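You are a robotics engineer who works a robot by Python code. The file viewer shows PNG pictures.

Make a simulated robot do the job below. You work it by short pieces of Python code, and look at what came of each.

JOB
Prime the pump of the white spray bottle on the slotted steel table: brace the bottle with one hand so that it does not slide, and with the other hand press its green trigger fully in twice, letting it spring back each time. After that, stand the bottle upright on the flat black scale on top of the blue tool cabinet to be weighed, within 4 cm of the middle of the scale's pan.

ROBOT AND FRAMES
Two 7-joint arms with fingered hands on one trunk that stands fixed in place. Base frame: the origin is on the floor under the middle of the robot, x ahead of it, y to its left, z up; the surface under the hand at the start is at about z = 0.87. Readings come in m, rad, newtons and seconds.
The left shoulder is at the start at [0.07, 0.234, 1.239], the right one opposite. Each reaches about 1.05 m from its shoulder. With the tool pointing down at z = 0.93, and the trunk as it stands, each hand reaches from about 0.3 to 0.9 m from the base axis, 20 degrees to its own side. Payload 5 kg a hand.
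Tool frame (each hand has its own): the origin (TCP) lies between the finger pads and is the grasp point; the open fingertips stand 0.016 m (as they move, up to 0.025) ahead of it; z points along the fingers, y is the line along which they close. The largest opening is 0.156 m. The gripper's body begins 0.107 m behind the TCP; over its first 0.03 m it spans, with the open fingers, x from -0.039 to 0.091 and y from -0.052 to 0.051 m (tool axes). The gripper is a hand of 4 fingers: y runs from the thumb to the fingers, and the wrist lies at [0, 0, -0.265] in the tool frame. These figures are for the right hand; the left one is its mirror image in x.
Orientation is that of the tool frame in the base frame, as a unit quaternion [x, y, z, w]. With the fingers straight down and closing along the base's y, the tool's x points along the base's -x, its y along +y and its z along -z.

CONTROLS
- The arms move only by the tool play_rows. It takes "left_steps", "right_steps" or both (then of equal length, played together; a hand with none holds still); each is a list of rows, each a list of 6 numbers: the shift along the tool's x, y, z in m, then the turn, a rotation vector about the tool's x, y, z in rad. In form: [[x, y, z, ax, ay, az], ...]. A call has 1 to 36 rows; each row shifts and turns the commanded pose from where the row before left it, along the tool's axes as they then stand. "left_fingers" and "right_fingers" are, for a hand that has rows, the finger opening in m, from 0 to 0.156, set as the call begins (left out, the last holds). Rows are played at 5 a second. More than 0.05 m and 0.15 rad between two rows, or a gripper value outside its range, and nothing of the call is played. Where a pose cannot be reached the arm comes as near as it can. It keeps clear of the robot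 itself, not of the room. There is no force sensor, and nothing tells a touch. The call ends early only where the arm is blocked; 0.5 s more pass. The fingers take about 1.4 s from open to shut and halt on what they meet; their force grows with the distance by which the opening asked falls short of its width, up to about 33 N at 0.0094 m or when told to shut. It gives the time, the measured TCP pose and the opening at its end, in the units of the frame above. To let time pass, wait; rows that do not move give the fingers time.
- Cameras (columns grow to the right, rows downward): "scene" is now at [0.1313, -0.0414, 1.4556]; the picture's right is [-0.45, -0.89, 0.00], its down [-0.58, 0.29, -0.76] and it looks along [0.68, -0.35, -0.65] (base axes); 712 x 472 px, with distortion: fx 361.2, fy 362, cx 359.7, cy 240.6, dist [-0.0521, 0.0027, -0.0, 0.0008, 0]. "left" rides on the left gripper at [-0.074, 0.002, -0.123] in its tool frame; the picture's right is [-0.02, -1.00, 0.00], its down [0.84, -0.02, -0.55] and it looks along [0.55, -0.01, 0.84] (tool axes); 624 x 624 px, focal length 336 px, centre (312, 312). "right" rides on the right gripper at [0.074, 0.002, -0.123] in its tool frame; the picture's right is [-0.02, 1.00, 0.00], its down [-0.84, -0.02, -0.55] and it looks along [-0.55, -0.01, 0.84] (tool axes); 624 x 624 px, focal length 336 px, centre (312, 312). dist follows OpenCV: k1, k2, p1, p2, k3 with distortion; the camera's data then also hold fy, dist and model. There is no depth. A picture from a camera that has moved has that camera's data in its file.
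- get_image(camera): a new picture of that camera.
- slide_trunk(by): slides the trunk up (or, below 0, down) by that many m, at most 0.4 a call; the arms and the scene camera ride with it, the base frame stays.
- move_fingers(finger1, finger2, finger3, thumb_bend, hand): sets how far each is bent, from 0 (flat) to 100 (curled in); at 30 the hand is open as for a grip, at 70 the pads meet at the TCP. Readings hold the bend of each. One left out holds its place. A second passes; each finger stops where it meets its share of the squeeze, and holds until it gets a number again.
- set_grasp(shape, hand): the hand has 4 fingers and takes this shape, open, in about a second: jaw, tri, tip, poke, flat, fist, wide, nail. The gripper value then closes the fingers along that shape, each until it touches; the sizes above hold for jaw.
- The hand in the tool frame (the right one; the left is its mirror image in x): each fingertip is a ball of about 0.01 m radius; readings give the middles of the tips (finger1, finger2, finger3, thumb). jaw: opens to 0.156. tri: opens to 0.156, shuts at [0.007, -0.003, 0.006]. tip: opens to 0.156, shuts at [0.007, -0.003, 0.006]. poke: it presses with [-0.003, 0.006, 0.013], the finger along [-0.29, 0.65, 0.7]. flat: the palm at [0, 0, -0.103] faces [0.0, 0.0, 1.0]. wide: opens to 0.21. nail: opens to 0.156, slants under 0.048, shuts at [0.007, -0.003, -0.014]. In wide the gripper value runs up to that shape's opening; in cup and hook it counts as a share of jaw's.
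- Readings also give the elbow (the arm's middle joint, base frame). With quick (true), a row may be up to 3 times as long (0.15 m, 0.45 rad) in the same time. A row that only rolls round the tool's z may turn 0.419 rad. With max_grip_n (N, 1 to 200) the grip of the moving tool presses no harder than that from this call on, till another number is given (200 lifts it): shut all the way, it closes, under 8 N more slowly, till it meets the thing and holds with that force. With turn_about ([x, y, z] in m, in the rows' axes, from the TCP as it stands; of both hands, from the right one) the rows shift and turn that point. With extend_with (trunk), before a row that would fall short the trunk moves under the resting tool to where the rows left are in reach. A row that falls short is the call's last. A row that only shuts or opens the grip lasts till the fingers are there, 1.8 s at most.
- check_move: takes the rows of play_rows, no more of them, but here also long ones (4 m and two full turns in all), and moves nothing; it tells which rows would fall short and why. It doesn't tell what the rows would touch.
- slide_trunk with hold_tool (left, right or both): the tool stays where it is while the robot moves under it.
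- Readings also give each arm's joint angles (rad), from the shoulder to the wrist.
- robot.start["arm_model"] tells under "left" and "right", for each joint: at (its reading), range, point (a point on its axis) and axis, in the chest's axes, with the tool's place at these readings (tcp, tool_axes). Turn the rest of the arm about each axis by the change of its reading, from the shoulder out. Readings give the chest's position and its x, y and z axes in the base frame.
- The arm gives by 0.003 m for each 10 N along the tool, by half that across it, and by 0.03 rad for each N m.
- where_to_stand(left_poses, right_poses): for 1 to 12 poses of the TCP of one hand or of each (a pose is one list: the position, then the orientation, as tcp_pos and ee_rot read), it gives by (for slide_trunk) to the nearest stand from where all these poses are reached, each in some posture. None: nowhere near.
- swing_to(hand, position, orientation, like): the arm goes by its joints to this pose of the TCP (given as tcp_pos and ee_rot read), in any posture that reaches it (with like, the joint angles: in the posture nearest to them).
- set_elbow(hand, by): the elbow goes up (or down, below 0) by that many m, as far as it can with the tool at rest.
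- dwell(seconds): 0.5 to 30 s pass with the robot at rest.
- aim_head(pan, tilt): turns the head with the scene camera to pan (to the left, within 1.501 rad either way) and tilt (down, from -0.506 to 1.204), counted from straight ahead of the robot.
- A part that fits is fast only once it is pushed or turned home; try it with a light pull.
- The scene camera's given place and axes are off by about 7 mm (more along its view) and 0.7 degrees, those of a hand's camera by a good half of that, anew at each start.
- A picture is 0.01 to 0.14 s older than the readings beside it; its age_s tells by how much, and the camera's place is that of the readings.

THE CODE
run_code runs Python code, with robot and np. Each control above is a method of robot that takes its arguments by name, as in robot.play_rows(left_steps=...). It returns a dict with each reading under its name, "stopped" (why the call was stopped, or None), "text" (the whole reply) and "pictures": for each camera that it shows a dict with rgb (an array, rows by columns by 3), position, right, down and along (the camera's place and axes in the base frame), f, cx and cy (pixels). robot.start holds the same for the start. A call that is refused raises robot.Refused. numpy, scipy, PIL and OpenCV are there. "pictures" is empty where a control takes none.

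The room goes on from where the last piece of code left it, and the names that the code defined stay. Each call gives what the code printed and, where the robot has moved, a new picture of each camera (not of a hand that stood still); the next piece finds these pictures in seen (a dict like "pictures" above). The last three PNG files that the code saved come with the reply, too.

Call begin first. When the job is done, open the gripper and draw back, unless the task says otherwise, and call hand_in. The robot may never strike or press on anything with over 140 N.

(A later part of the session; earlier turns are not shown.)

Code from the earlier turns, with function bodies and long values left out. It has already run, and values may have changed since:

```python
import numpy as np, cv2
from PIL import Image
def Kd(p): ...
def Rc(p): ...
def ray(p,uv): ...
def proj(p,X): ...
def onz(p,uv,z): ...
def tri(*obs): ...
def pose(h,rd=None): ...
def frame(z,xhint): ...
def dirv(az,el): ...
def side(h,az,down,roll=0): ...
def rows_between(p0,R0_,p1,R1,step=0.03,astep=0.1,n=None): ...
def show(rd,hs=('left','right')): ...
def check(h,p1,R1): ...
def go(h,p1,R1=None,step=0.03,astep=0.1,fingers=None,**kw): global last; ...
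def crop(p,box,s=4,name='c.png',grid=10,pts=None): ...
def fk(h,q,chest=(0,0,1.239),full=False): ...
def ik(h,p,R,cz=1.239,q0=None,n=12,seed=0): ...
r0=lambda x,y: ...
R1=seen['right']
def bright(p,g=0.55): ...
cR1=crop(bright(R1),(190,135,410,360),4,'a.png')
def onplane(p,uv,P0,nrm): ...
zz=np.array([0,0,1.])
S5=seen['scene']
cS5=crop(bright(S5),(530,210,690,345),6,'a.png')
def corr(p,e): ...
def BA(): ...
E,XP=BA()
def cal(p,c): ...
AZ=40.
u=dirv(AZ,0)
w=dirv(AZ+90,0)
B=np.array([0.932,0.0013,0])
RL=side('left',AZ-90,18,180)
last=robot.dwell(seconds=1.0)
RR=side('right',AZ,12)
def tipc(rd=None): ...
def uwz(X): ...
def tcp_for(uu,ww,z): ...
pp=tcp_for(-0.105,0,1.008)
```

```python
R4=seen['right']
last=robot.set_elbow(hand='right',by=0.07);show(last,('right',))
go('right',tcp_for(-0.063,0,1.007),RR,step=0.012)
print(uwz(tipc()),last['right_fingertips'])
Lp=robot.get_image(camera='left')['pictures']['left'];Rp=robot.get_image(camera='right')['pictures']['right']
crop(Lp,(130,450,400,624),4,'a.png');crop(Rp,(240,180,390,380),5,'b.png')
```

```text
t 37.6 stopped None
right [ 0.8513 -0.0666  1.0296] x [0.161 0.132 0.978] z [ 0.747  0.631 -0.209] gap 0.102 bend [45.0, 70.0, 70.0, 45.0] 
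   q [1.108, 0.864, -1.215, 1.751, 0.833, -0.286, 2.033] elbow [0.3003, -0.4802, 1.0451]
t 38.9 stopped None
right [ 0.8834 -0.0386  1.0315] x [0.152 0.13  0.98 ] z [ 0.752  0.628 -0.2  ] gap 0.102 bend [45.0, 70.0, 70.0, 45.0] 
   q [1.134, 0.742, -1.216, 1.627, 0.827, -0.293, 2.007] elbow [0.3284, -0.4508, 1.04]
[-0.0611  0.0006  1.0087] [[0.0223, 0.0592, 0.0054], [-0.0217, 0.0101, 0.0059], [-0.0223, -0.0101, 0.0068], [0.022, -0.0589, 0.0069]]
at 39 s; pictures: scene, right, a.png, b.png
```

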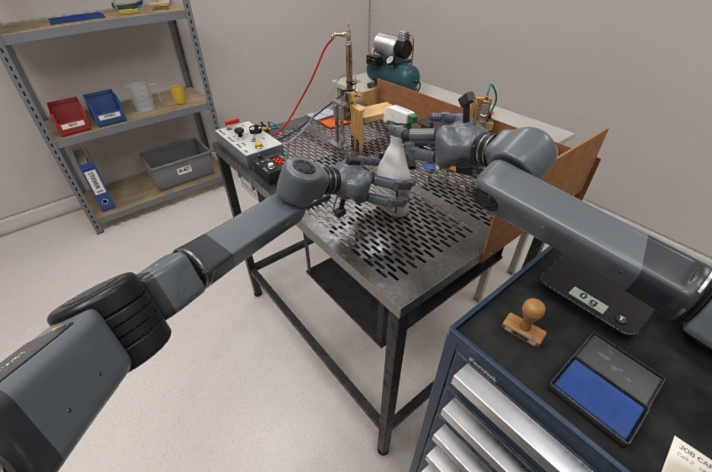

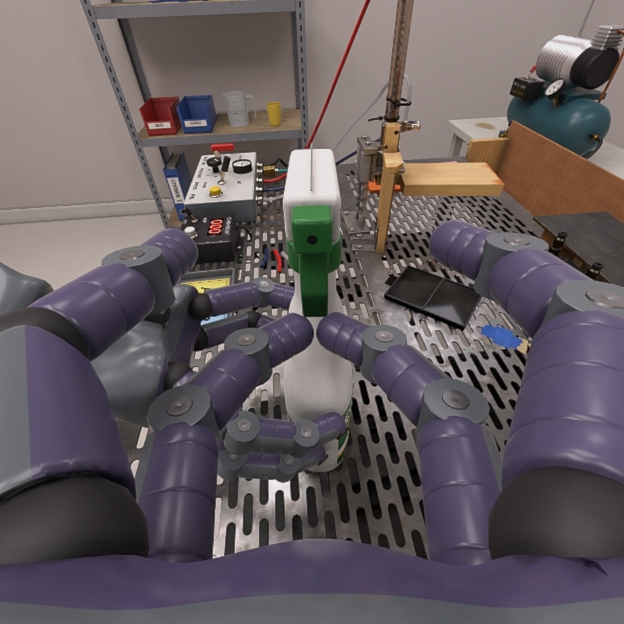

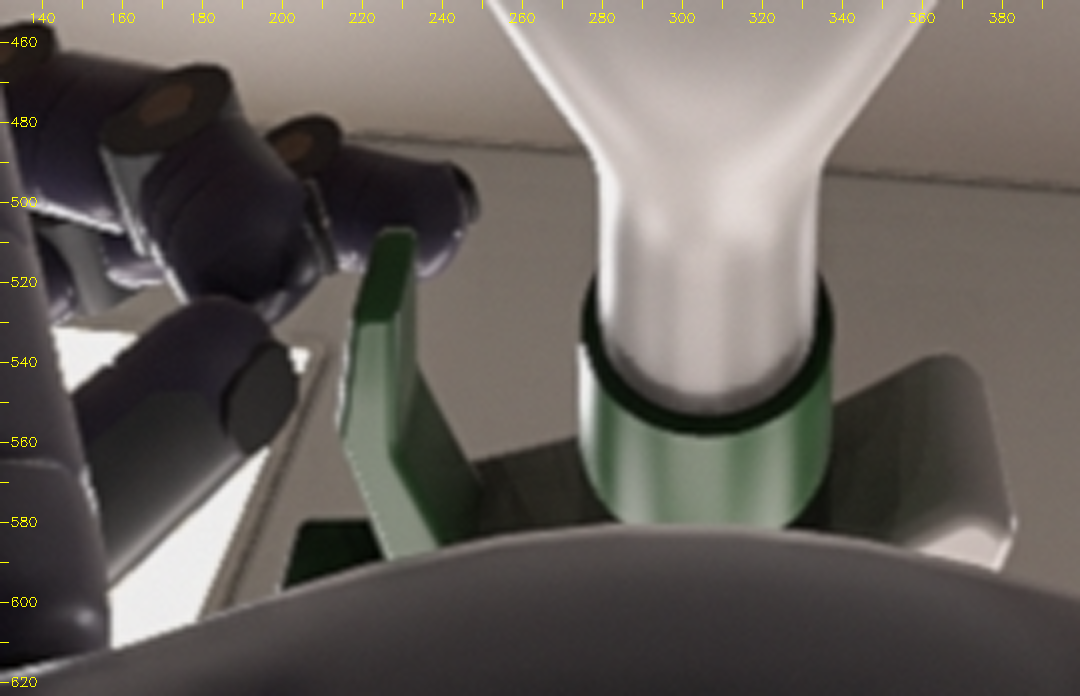

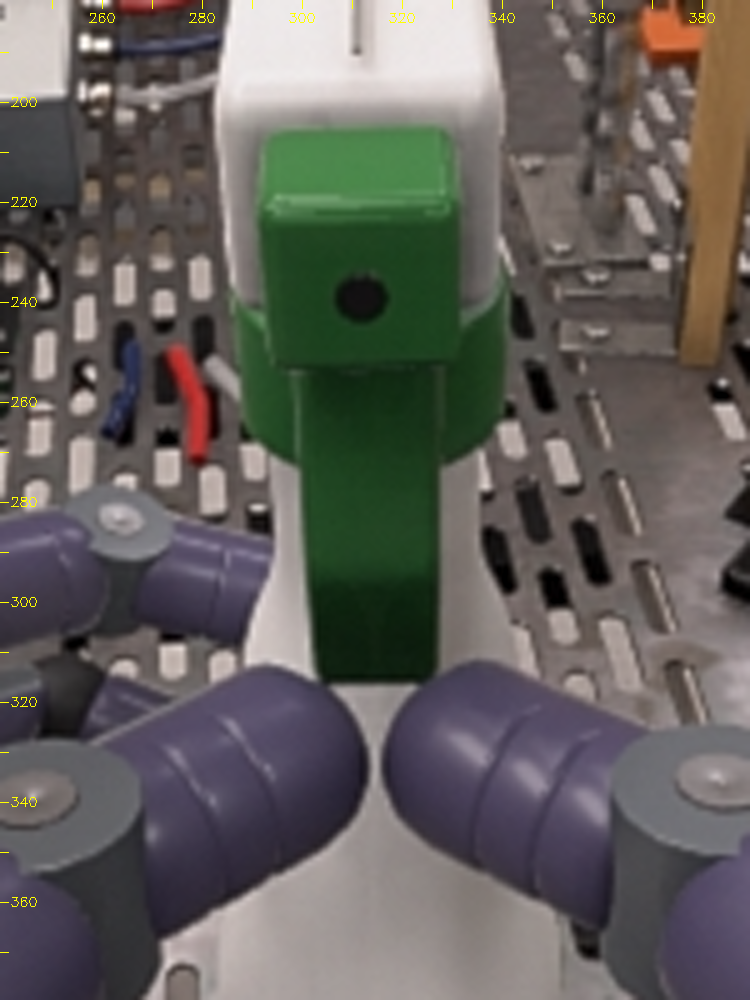

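```python
def rel(h,d,n=1,**kw):
    global last
    p,R=pose(h);v=R.inv().apply(np.array(d,float))/n
    last=robot.play_rows(**{h+'_steps':[list(map(float,v))+[0,0,0]]*n},**kw);return last
def img(c):return robot.get_image(camera=c)['pictures'][c]
strip=[]
def look(tag=''):
    p=img('left');a=cv2.resize(p['rgb'][470:600,170:390],None,fx=2.4,fy=2.4,interpolation=cv2.INTER_CUBIC)
    t=uwz(tipc());cv2.putText(a,f'{tag} u={t[0]:.4f}',(300,20),0,0.6,(255,255,0),2)
    for x in(275,338):cv2.line(a,(int((x-170+.5)*2.4),150),(int((x-170+.5)*2.4),200),(255,0,0),1)
    strip.append(a);ft=np.array(last['right_fingertips'])
    print(tag,'t',last['time_s'],last['stopped'],'tip',t,'f2',ft[1],'f3',ft[2],'L',pose('left')[0],np.degrees((RLh.inv()*pose('left')[1]).as_rotvec()).round(2))
    return p
def sheet(name='a.png',cols=2):
    global strip
    s=list(strip)
    while len(s)%cols:s.append(np.zeros_like(s[0]))
    Image.fromarray(np.vstack([np.hstack(s[i:i+cols]) for i in range(0,len(s),cols)])).save(name);strip=[]
pLh,RLh=pose('left')
Lrest=look('rest')
rel('right',u*0.008-zz*0.002,2);look()
rel('right',u*0.005,2);look()
rel('right',u*0.005,2);look()
sheet()
```

```text
rest t 38.9 None tip [-0.0611  0.0006  1.0087] f2 [-0.0217  0.0101  0.0059] f3 [-0.0223 -0.0101  0.0068] L [0.9303 0.0043 0.8843] [0. 0. 0.]
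 t 39.7 None tip [-0.0542  0.0012  1.0062] f2 [-0.0217  0.0101  0.0059] f3 [-0.0218 -0.0106  0.0061] L [0.9304 0.0042 0.8843] [-0.02 -0.15  0.12]
 t 40.6 None tip [-0.0524  0.0002  1.007 ] f2 [-0.0217  0.0101  0.0059] f3 [-0.0221 -0.0091  0.0057] L [0.9307 0.0041 0.8843] [ 0.02 -0.19 -0.36]
 t 41.5 None tip [-0.0469 -0.0012  1.0073] f2 [-0.0222  0.0094  0.0055] f3 [-0.0215 -0.0102  0.0049] L [0.9313 0.0052 0.884 ] [ 0.09 -0.01 -0.57]
at 41 s; pictures: scene, right, a.png
```

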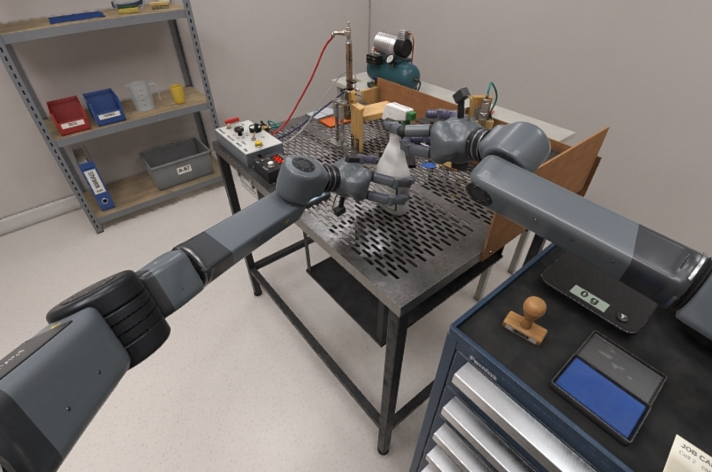

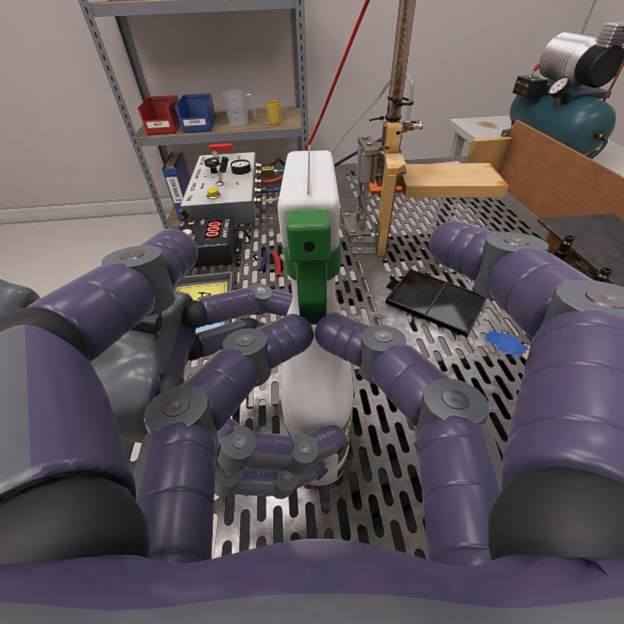

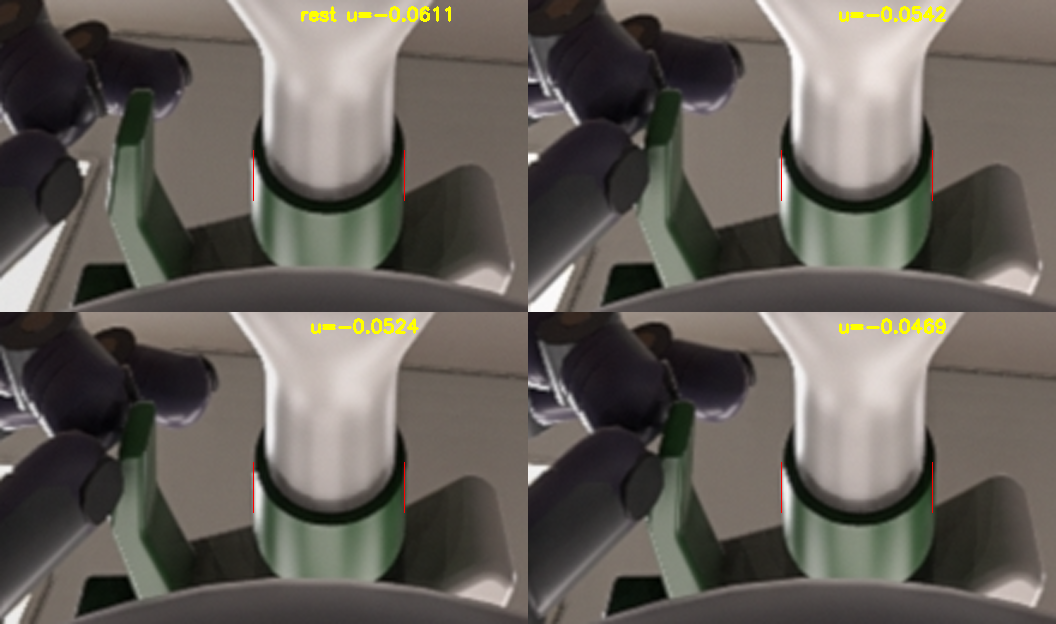

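```python
rel('right',u*0.004+w*0.001,2);look()
for i in range(3):
    rel('right',u*0.004,2);look()
sheet()
```

```text
t 42.4 None tip [-0.043   0.0006  1.0064] f2 [-0.0215  0.0106  0.0059] f3 [-0.0222 -0.01    0.0063] L [0.9317 0.0055 0.8846] [ 0.02 -0.18 -0.81]
 t 43.5 None tip [-0.0393  0.0011  1.0065] f2 [-0.022   0.0096  0.007 ] f3 [-0.0217 -0.0094  0.0066] L [0.932  0.0055 0.8847] [ 0.02 -0.17 -0.99]
 t 44.6 None tip [-0.035  -0.      1.0049] f2 [-0.0225  0.011   0.0074] f3 [-0.0219 -0.009   0.0058] L [0.9329 0.0072 0.8853] [ 0.08 -0.14 -1.07]
 t 45.9 None tip [-0.0292 -0.0012  1.0045] f2 [-0.0231  0.0128  0.009 ] f3 [-0.0214 -0.008   0.0066] L [0.9334 0.0072 0.8856] [-0.08 -0.41 -1.44]
at 46 s; pictures: scene, right, a.png
```

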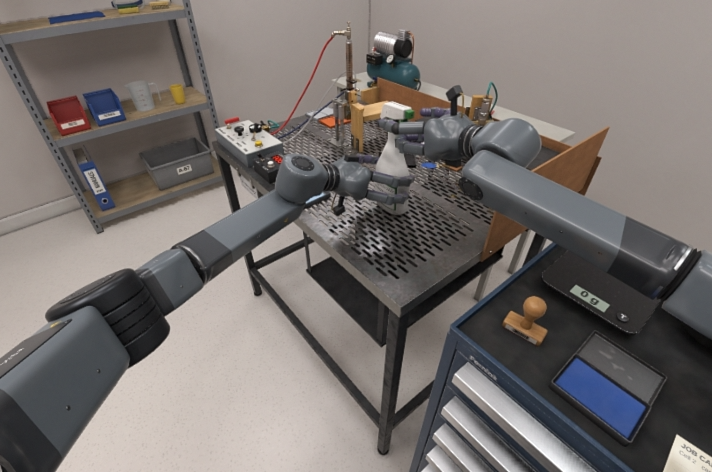

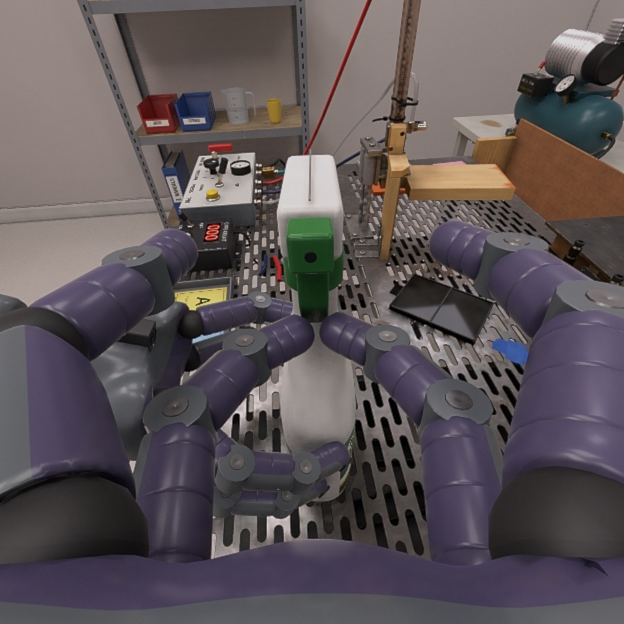

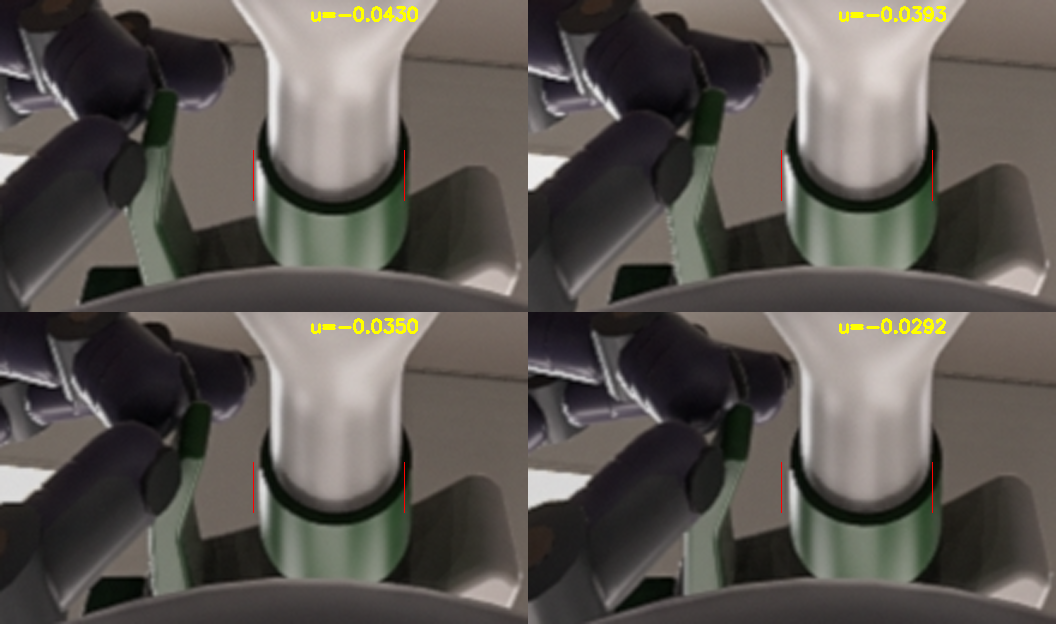

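```python
def meas(p):
    a=p['rgb'].astype(float);g=a[...,1]-(a[...,0]+a[...,2])/2
    out=[]
    row=g[516:524].mean(0);xs=np.where(row[205:285]>5)[0]+205
    tip=(xs*row[xs]).sum()/row[xs].sum() if len(xs) else np.nan
    row=g[556:564].mean(0);xs=np.where(row[300:370]>4)[0]+300
    return round(tip,1),xs.max(),round(xs.max()-tip,1)
print('rest',meas(Lrest),'now',meas(img('left')))
for i in range(4):
    rel('right',u*0.003+zz*0.0007+w*0.0002,2);print(meas(look()))
sheet()
```

```text
rest (np.float64(226.5), np.int64(338), np.float64(111.5)) now (np.float64(254.8), np.int64(343), np.float64(88.2))
 t 47.0 None tip [-0.0284  0.0015  1.0071] f2 [-0.0213  0.0077  0.0065] f3 [-0.022  -0.0106  0.0063] L [0.9339 0.0076 0.8846] [-0.13 -0.27 -1.73]
(np.float64(260.5), np.int64(343), np.float64(82.5))
 t 48.1 None tip [-0.0253  0.0022  1.008 ] f2 [-0.0213  0.0077  0.0065] f3 [-0.0223 -0.0097  0.0066] L [0.9338 0.008  0.8848] [-0.37 -0.35 -2.1 ]
(np.float64(263.6), np.int64(344), np.float64(80.4))
 t 49.0 None tip [-0.0245  0.0047  1.0069] f2 [-0.0222  0.0066  0.0052] f3 [-0.0213 -0.0126  0.0059] L [0.9317 0.0079 0.8857] [-0.49 -0.03 -2.38]
(np.float64(263.9), np.int64(345), np.float64(81.1))
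 t 49.9 None tip [-0.0224  0.0038  1.0056] f2 [-0.0229  0.0088  0.0058] f3 [-0.0218 -0.0133  0.0035] L [0.9317 0.0083 0.8859] [-0.33 -0.25 -2.51]
(np.float64(264.7), np.int64(346), np.float64(81.3))
at 50 s; pictures: scene, right, left, a.png
```

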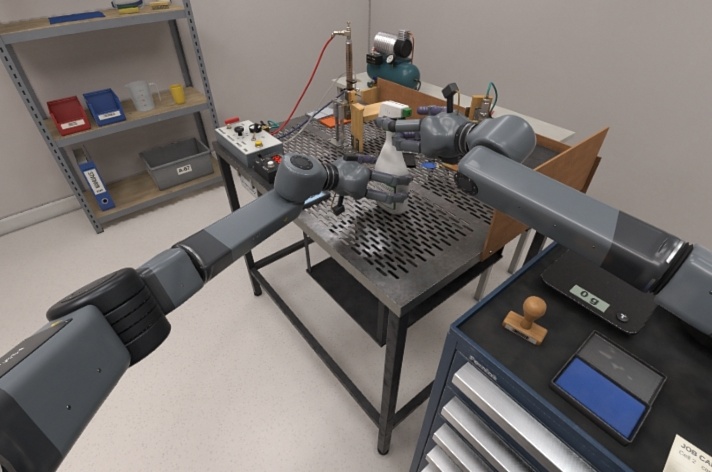

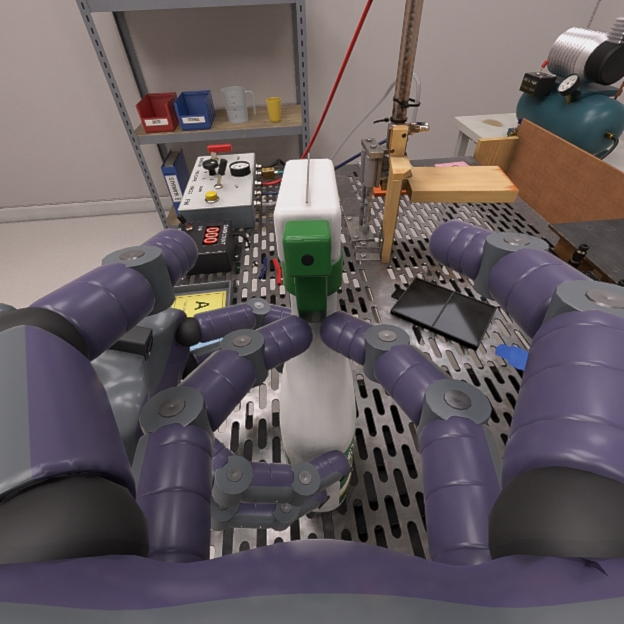

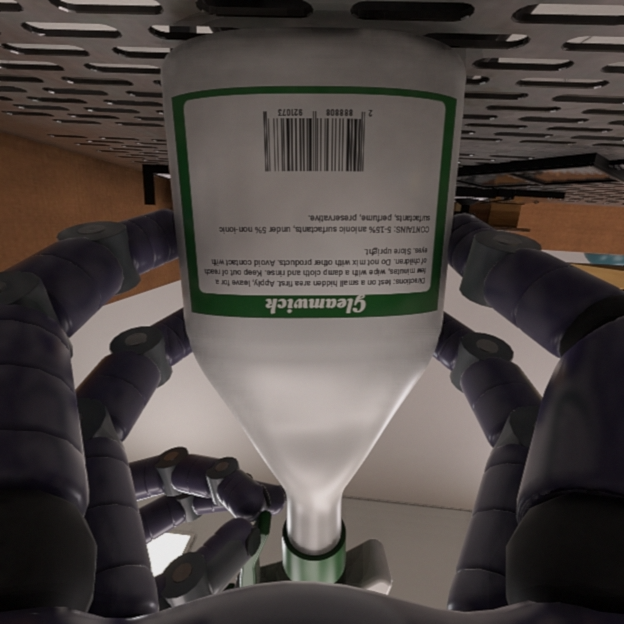

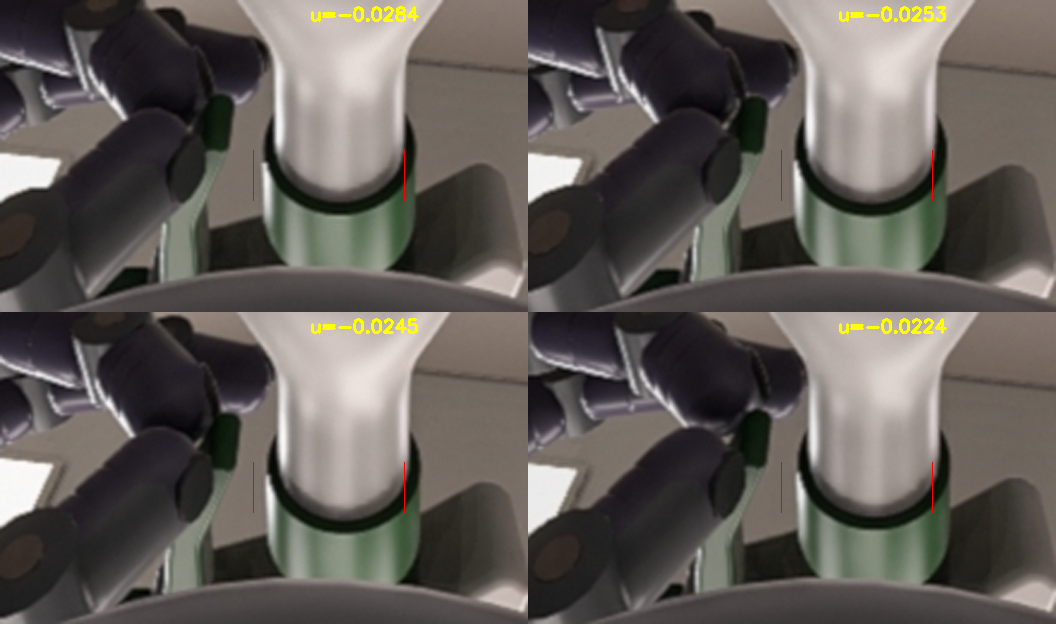

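```python
rel('right',u*0.003-w*0.0015,2);print(meas(look('check')))
rel('right',-u*0.022,4);print(meas(look('back')))
rel('right',-u*0.026,4);print(meas(look('free')))
last=robot.dwell(seconds=1.0);print(meas(look('free+1s')))
sheet()
```

```text
check t 50.8 None tip [-0.0198  0.0013  1.0068] f2 [-0.0229  0.0088  0.0058] f3 [-0.0225 -0.0097  0.0064] L [0.934  0.0086 0.8868] [-0.45 -0.28 -3.04]
(np.float64(266.9), np.int64(348), np.float64(81.1))
back t 52.1 None tip [-0.0372 -0.0012  1.0064] f2 [-0.0217  0.0129  0.0084] f3 [-0.0216 -0.0088  0.0053] L [0.9319 0.0074 0.885 ] [ 0.12 -0.4  -1.29]
(np.float64(243.2), np.int64(345), np.float64(101.8))
free t 53.4 None tip [-0.062   0.0002  1.009 ] f2 [-0.0219  0.0104  0.0065] f3 [-0.0222 -0.0107  0.0062] L [0.9297 0.0065 0.883 ] [ 0.24 -0.62  0.12]
(np.float64(229.9), np.int64(342), np.float64(112.1))
free+1s t 54.4 None tip [-0.0619  0.0001  1.009 ] f2 [-0.0219  0.0104  0.0065] f3 [-0.0222 -0.0102  0.0064] L [0.9296 0.0052 0.8838] [-0.02 -0.51  0.13]
(np.float64(229.6), np.int64(342), np.float64(112.4))
at 54 s; pictures: scene, right, left, a.png
```

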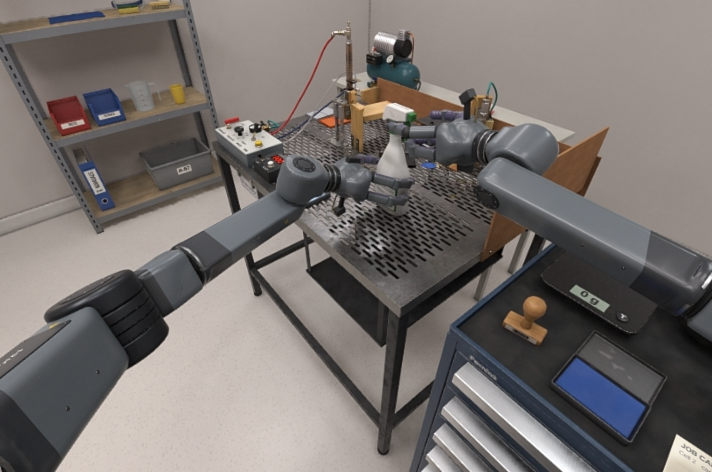

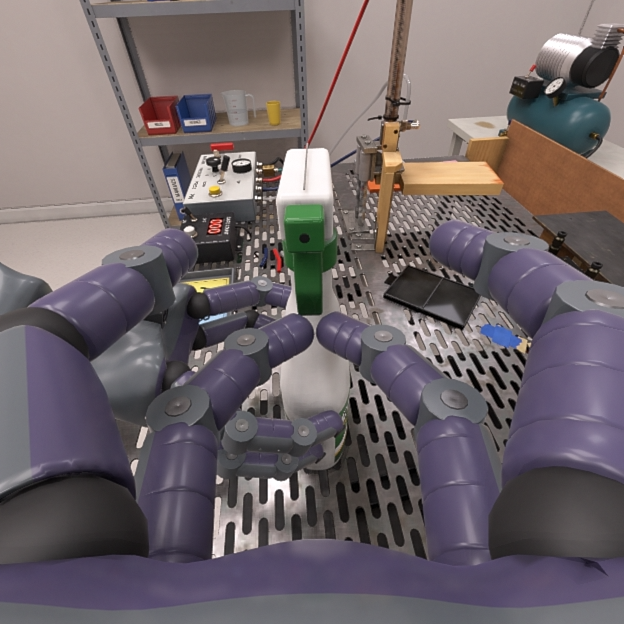

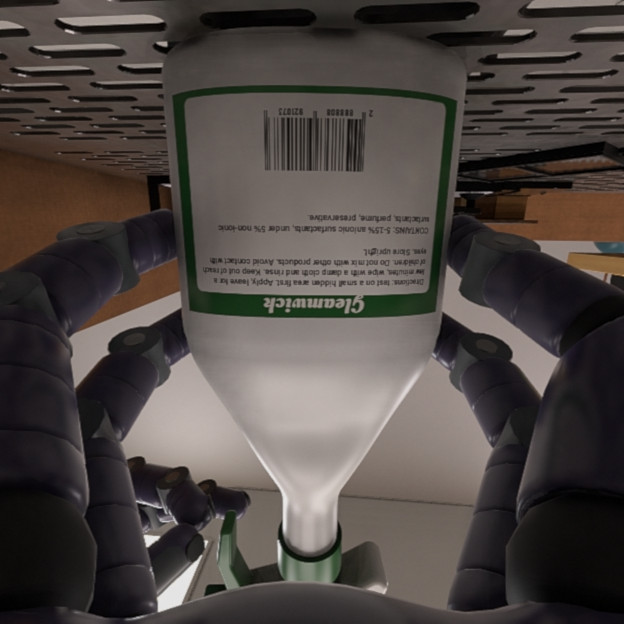

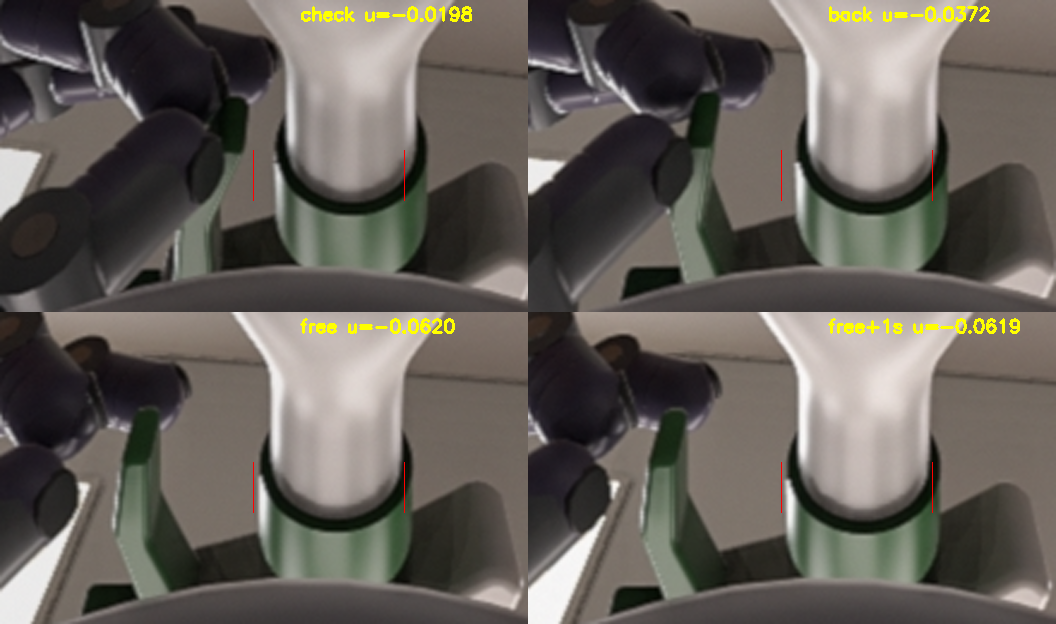

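```python
rel('right',w*0.003+u*0.006-zz*0.001,2);print(meas(look('2nd')))
Rp=img('right');crop(Rp,(260,230,370,370),5,'b.png')
rel('right',u*0.014-zz*0.001,4);print(meas(look()))
rel('right',u*0.012+zz*0.001,4);print(meas(look()))
rel('right',u*0.008+zz*0.001,3);print(meas(look()))
rel('right',u*0.004,2);print(meas(look()))
rel('right',u*0.003,2);print(meas(look()))
sheet()
```

```text
2nd t 55.3 None tip [-0.056   0.0026  1.0065] f2 [-0.0219  0.0104  0.0065] f3 [-0.0222 -0.0102  0.0064] L [0.9296 0.0053 0.8839] [-0.02 -0.51  0.13]
(np.float64(229.4), np.int64(342), np.float64(112.6))
 t 56.6 None tip [-0.0435  0.0022  1.0073] f2 [-0.0216  0.0101  0.006 ] f3 [-0.022  -0.0085  0.007 ] L [0.9314 0.0055 0.8842] [-0.17 -0.25 -0.81]
(np.float64(239.0), np.int64(343), np.float64(104.0))
 t 57.8 None tip [-0.0306 -0.0002  1.0072] f2 [-0.0221  0.0123  0.0088] f3 [-0.0215 -0.006   0.007 ] L [0.9317 0.0066 0.8854] [-0.05 -0.31 -1.67]
(np.float64(259.2), np.int64(345), np.float64(85.8))
 t 58.9 None tip [-0.0292  0.0056  1.0074] f2 [-0.0219  0.0071  0.0042] f3 [-0.0221 -0.0132  0.0033] L [0.9315 0.0077 0.8861] [-0.35 -0.06 -1.96]
(np.float64(261.8), np.int64(345), np.float64(83.2))
 t 60.0 None tip [-0.022   0.0052  1.008 ] f2 [-0.022   0.0079  0.005 ] f3 [-0.0222 -0.011   0.0055] L [0.9332 0.0085 0.8858] [-0.4  -0.07 -2.5 ]
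(np.float64(264.9), np.int64(347), np.float64(82.1))
 t 60.9 None tip [-0.019   0.0038  1.0075] f2 [-0.0219  0.0099  0.007 ] f3 [-0.0223 -0.008   0.0068] L [0.932  0.0086 0.8865] [-0.44 -0.51 -2.52]
(np.float64(270.9), np.int64(355), np.float64(84.1))
at 61 s; pictures: scene, right, left, b.png, a.png
```

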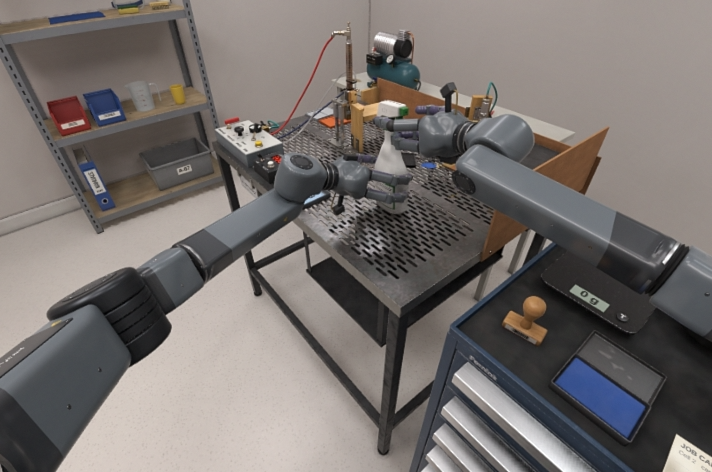

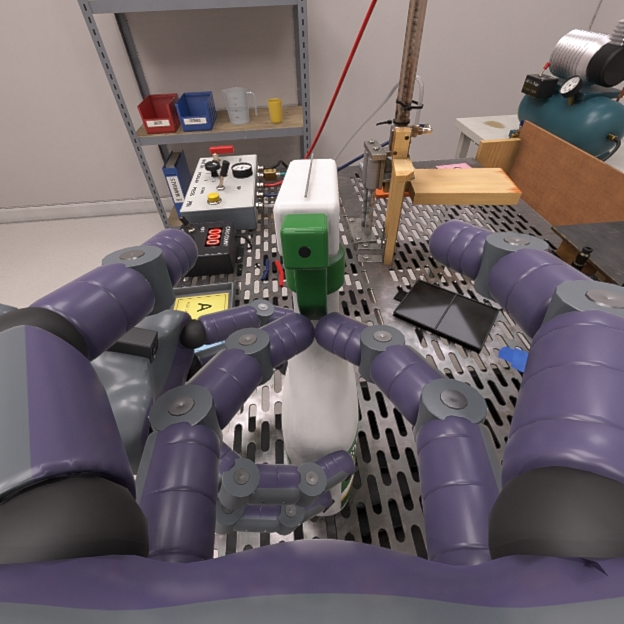

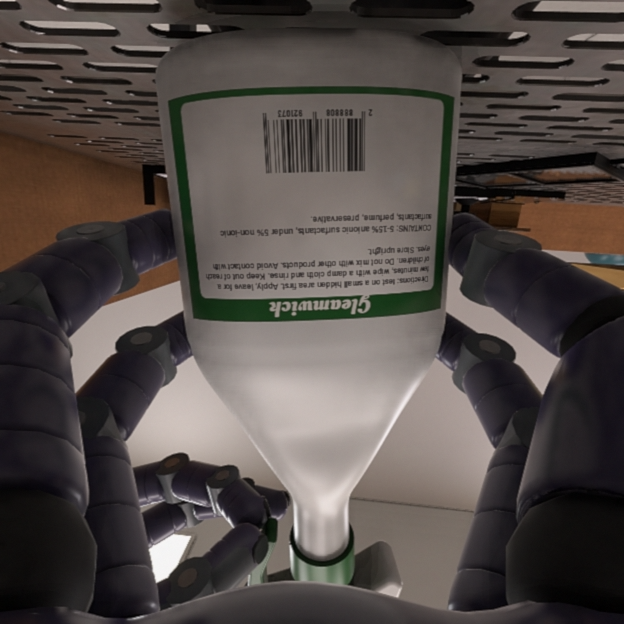

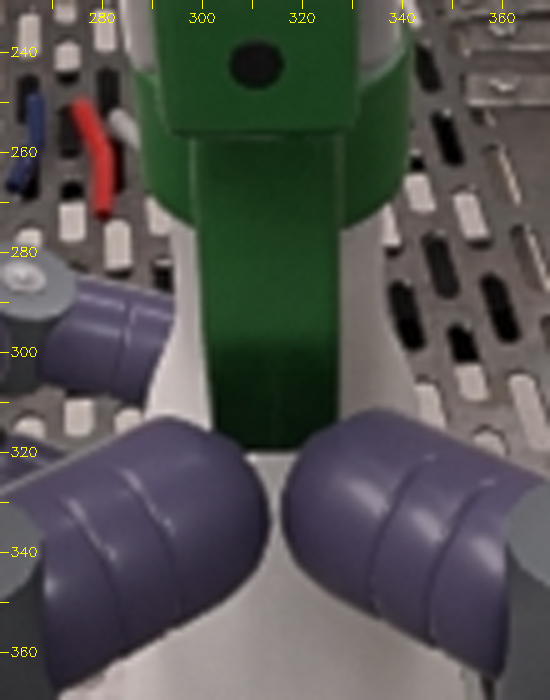

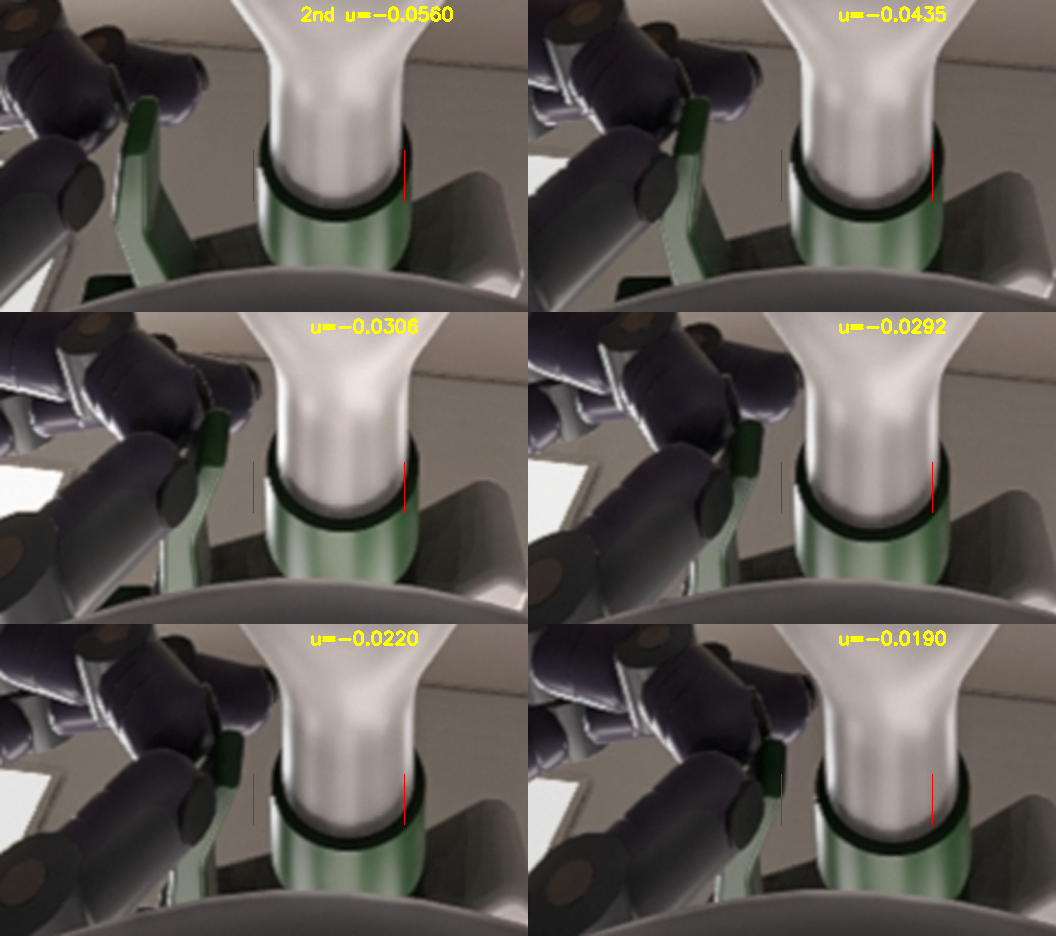

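```python
rel('right',-u*0.022,4);print(meas(look('back')))
rel('right',-u*0.03,4);print(meas(look('free')))
last=robot.dwell(seconds=1.0);print(meas(look('free+1s')))
rel('right',-u*0.06,4);print(meas(look('away')))
sheet();show(last)
```

```text
back t 62.1 None tip [-0.0376  0.0048  1.0064] f2 [-0.0217  0.0092  0.0066] f3 [-0.0223 -0.008   0.0068] L [0.9313 0.0058 0.8858] [-0.14 -0.65 -1.1 ]
(np.float64(246.7), np.int64(353), np.float64(106.3))
free t 63.5 None tip [-0.0668  0.0028  1.0088] f2 [-0.0217  0.0092  0.0066] f3 [-0.0215 -0.0095  0.0074] L [0.9286 0.0049 0.8838] [ 0.22 -0.57  0.42]
(nan, np.int64(349), np.float64(nan))
free+1s t 64.5 None tip [-0.066   0.0023  1.0101] f2 [-0.0217  0.0092  0.0066] f3 [-0.0214 -0.0083  0.0057] L [0.9286 0.0049 0.8838] [ 0.22 -0.57  0.42]
(nan, np.int64(349), np.float64(nan))
away t 65.8 None tip [-0.1266  0.0033  1.0084] f2 [-0.0217  0.0092  0.0066] f3 [-0.0214 -0.0083  0.0057] L [0.9287 0.0049 0.8838] [ 0.18 -0.66  0.39]
(nan, np.int64(349), np.float64(nan))
t 65.8 stopped None
left [0.9287 0.0049 0.8838] x [ 0.201 -0.255  0.946] z [ 0.61  -0.723 -0.325] gap 0.0928 bend [46.0, 49.0, 45.0, 45.0] 
   q [1.051, 0.394, -1.117, 0.819, -0.887, 0.524, 0.243] elbow [0.3698, 0.3379, 0.9907]
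right [ 0.8314 -0.0782  1.0308] x [0.156 0.133 0.979] z [ 0.752  0.627 -0.204] gap 0.102 bend [45.0, 70.0, 70.0, 45.0] 
   q [1.056, 0.92, -1.169, 1.826, 0.78, -0.297, 2.072] elbow [0.2809, -0.4958, 1.0382]
at 66 s; pictures: scene, right, left, a.png
```

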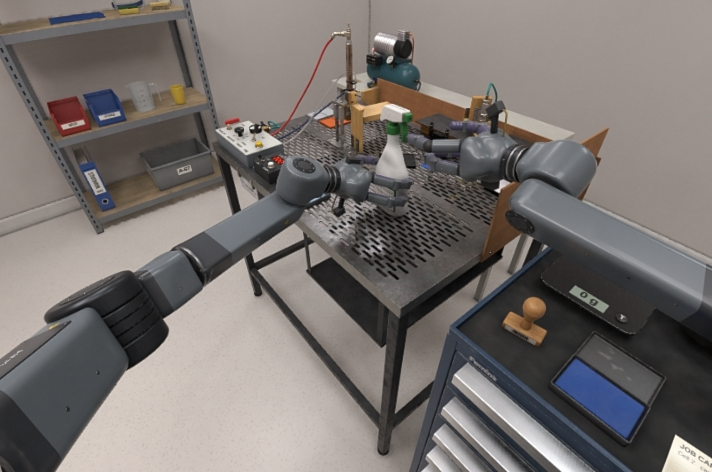

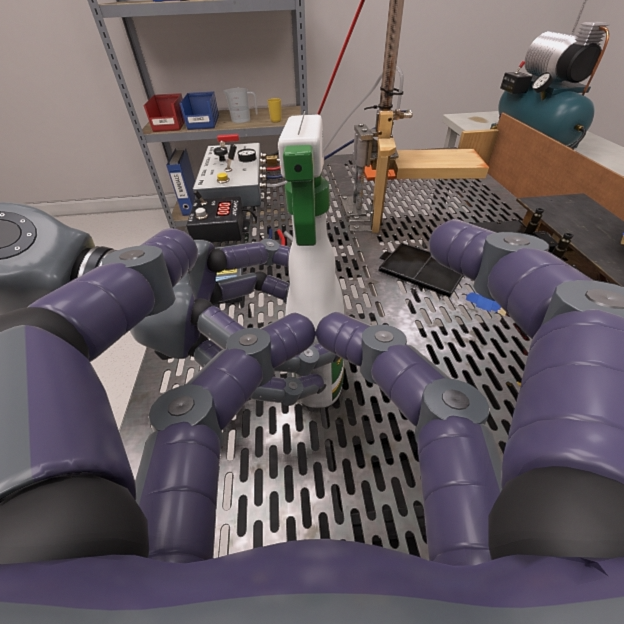

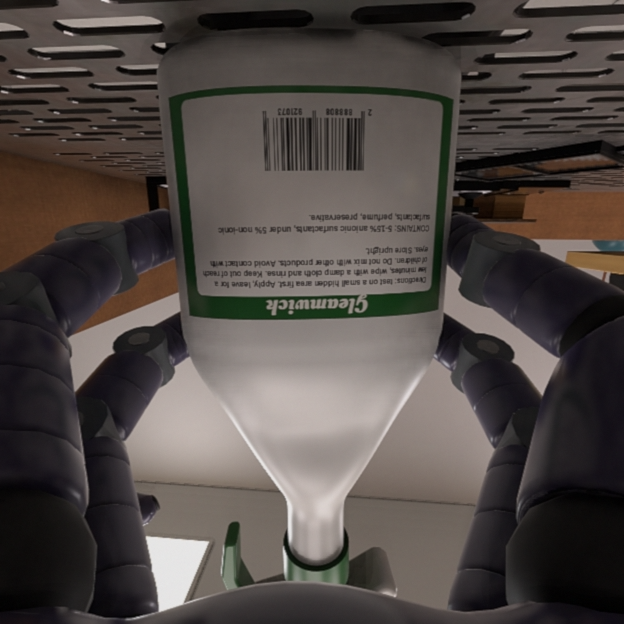

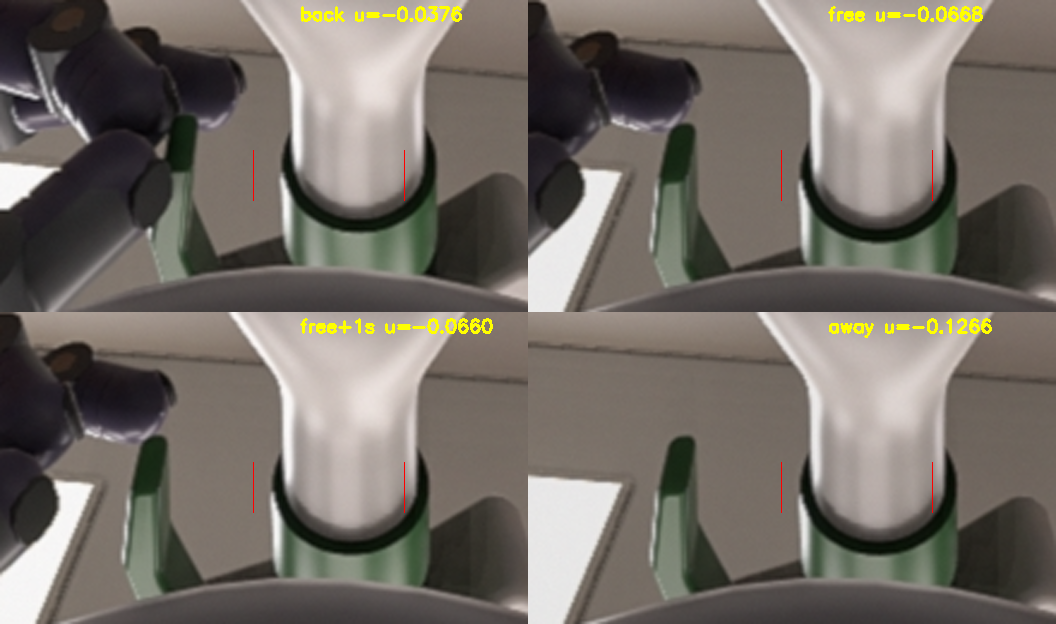

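```python
R1c=cal(R1,'R');ZP=0.8815
P=np.array([onz(R1c,cR1(*a),ZP) for a in[(520,100),(780,375),(390,122),(95,490),(610,605),(455,745),(160,610),(345,755)]])
dc=(XP['d1']+XP['d2']+XP['d3']+XP['d4'])/4
ea=XP['logo']-dc;ea[2]=0;ea/=np.linalg.norm(ea);eb=np.cross(zz,ea)
print('axis az',np.degrees(np.arctan2(ea[1],ea[0])));print(np.c_[(P-dc)@ea,(P-dc)@eb])
S5c=cal(S5,'S')
P2=np.array([onz(S5c,cS5(*a),ZP) for a in[(110,450),(540,718),(440,160),(820,347),(270,208),(130,332),(835,480),(700,665)]]);print(np.c_[(P2-dc)@ea,(P2-dc)@eb])
print(check('right',[0.72,-0.22,1.22],side('right',30,15)))
for cz in(1.139,1.2):
  for az in(-50,-65):
    for z in(0.965,1.12):
      for q,m,e in ik('left',np.array([0.625,-0.40,z]),side('left',az,18,180),cz,last['left_joint angles'],n=1):print(cz,az,z,q,round(m,2),e)
  for q,m,e in ik('right',np.array([0.62,-0.75,1.30]),side('right',-20,15),cz,last['right_joint angles'],n=1):print('R',q,round(m,2),e)
```

```text
axis az -44.758322412587916
[[-0.025  -0.0614]
 [-0.0229  0.0623]
 [ 0.0067 -0.0863]
 [ 0.1703 -0.084 ]
 [ 0.078   0.0833]
 [ 0.1645  0.0833]
 [ 0.1944 -0.0388]
 [ 0.1981  0.0542]]
[[-0.0238  0.0628]
 [-0.0247 -0.0625]
 [ 0.1961  0.0574]
 [ 0.1975 -0.0646]
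 [ 0.1231  0.0842]
 [ 0.0286  0.0846]
 [ 0.136  -0.0872]
 [ 0.0284 -0.085 ]]
every row is in reach
right fingertips at the last pose, as now bent (base frame): [[0.76, -0.265, 1.241], [0.726, -0.228, 1.198], [0.716, -0.212, 1.198], [0.701, -0.163, 1.241]]
1.139 -50 0.965 [ 1.1504  0.0288 -1.2665  1.5098 -2.7502  0.7336  2.3189] 0.11 [0.3953 0.2125 1.0044]
1.139 -50 1.12 [ 1.5272  0.0249 -1.2844  1.476  -2.4168  0.8117  2.3545] 0.43 [0.4219 0.211  1.1331]
1.139 -65 0.965 [ 1.1943  0.0945 -1.3154  1.3711 -2.1336  0.4444  1.7266] 0.5 [0.4009 0.2352 1.0171]
1.139 -65 1.12 [ 1.6035  0.1061 -1.4262  1.3661 -1.8336  0.4828  1.8463] 0.51 [0.4223 0.2386 1.1554]
R [ 1.4578  1.8382 -1.0271  1.8216  1.1865 -0.7652  2.0714] 0.69 [ 0.0064 -0.5799  1.1634]
1.2 -50 0.965 [ 0.9656  0.0135 -1.212   1.4773 -2.8623  0.6719  2.226 ] 0.0 [0.3656 0.2076 1.0095]
1.2 -50 1.12 [ 1.353   0.0245 -1.2562  1.5102 -2.5666  0.8047  2.3283] 0.3 [0.4157 0.2111 1.134 ]
1.2 -65 0.965 [ 1.0502  0.078  -1.2851  1.3216 -2.1589  0.3932  1.5975] 0.48 [0.3804 0.2296 1.0327]
1.2 -65 1.12 [ 1.4449  0.107  -1.3829  1.3882 -1.9848  0.4773  1.8391] 0.51 [0.4206 0.2391 1.1619]
R [ 1.6768  1.8894 -1.3466  1.8928  1.0718 -0.6802  2.1324] 0.62 [-0.0102 -0.5773  1.1989]
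at 66 s; pictures: scene
```

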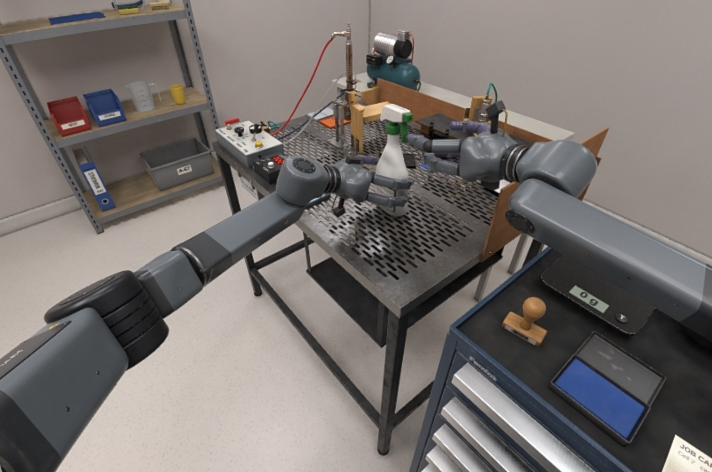

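```python
PC=dc+ea*0.0865;PC[2]=ZP;print(PC)
go('right',[0.74,-0.20,1.22],side('right',30,15))
print(check('right',[0.62,-0.78,1.32],side('right',-25,15)))
```

```text
[ 0.6351 -0.404   0.8815]
t 68.2 stopped None
right [ 0.7401 -0.1987  1.2191] x [0.225 0.13  0.966] z [ 0.837  0.482 -0.26 ] gap 0.102 bend [45.0, 70.0, 70.0, 45.0] 
   q [1.356, 1.307, -1.066, 2.157, 1.14, -0.628, 2.121] elbow [0.1902, -0.5665, 1.1364]
every row is in reach
right fingertips at the last pose, as now bent (base frame): [[0.607, -0.839, 1.342], [0.617, -0.79, 1.3], [0.625, -0.773, 1.3], [0.657, -0.732, 1.342]]
at 68 s; pictures: scene, right
```

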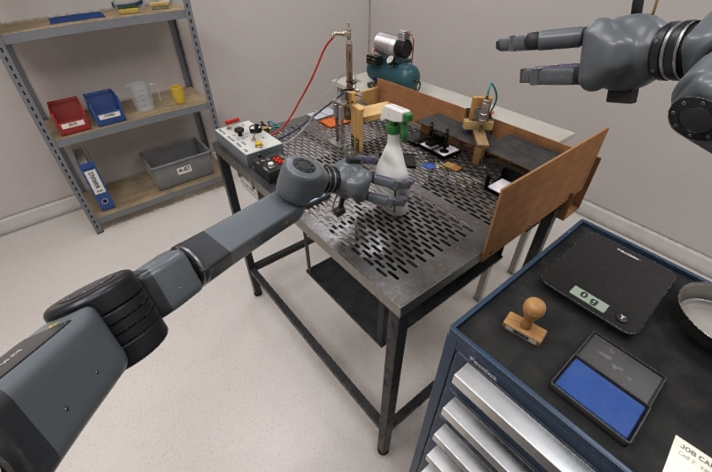

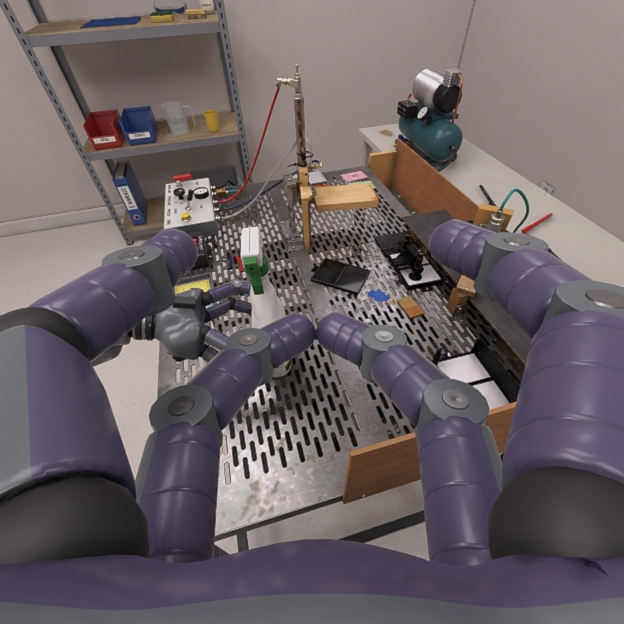

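```python
go('right',[0.76,-0.143,1.15],side('right',40,20),fingers=0.156)
last=robot.play_rows(left_steps=[[0]*6]*4,left_fingers=0.0,max_grip_n=6)
last=robot.play_rows(left_steps=[[0]*6]*4,left_fingers=0.108,max_grip_n=6)
last=robot.play_rows(left_steps=[[0]*6]*5,left_fingers=0.13)
last=robot.dwell(seconds=1.0);show(last)
L8=img('left');R5=img('right');cR5=crop(R5,(220,140,380,380),4,'a.png')
```

```text
t 69.5 stopped None
right [ 0.7596 -0.1438  1.1518] x [0.262 0.223 0.939] z [ 0.718  0.605 -0.344] gap 0.1547 bend [30.0, 30.0, 30.0, 31.0] 
   q [1.323, 1.173, -1.107, 2.051, 1.337, -0.623, 1.836] elbow [0.2303, -0.5465, 1.1188]
t 75.3 stopped None
left [0.9303 0.0041 0.8839] x [ 0.202 -0.243  0.949] z [ 0.608 -0.728 -0.316] gap 0.1287 bend [37.0, 37.0, 37.0, 38.0] 
   q [1.049, 0.391, -1.121, 0.813, -0.859, 0.525, 0.225] elbow [0.3701, 0.3412, 0.9902]
right [ 0.7599 -0.1439  1.1516] x [0.262 0.223 0.939] z [ 0.718  0.605 -0.344] gap 0.1547 bend [30.0, 30.0, 30.0, 31.0] 
   q [1.323, 1.173, -1.107, 2.053, 1.333, -0.625, 1.838] elbow [0.2303, -0.5465, 1.1188]
at 75 s; pictures: scene, right, left, a.png
```

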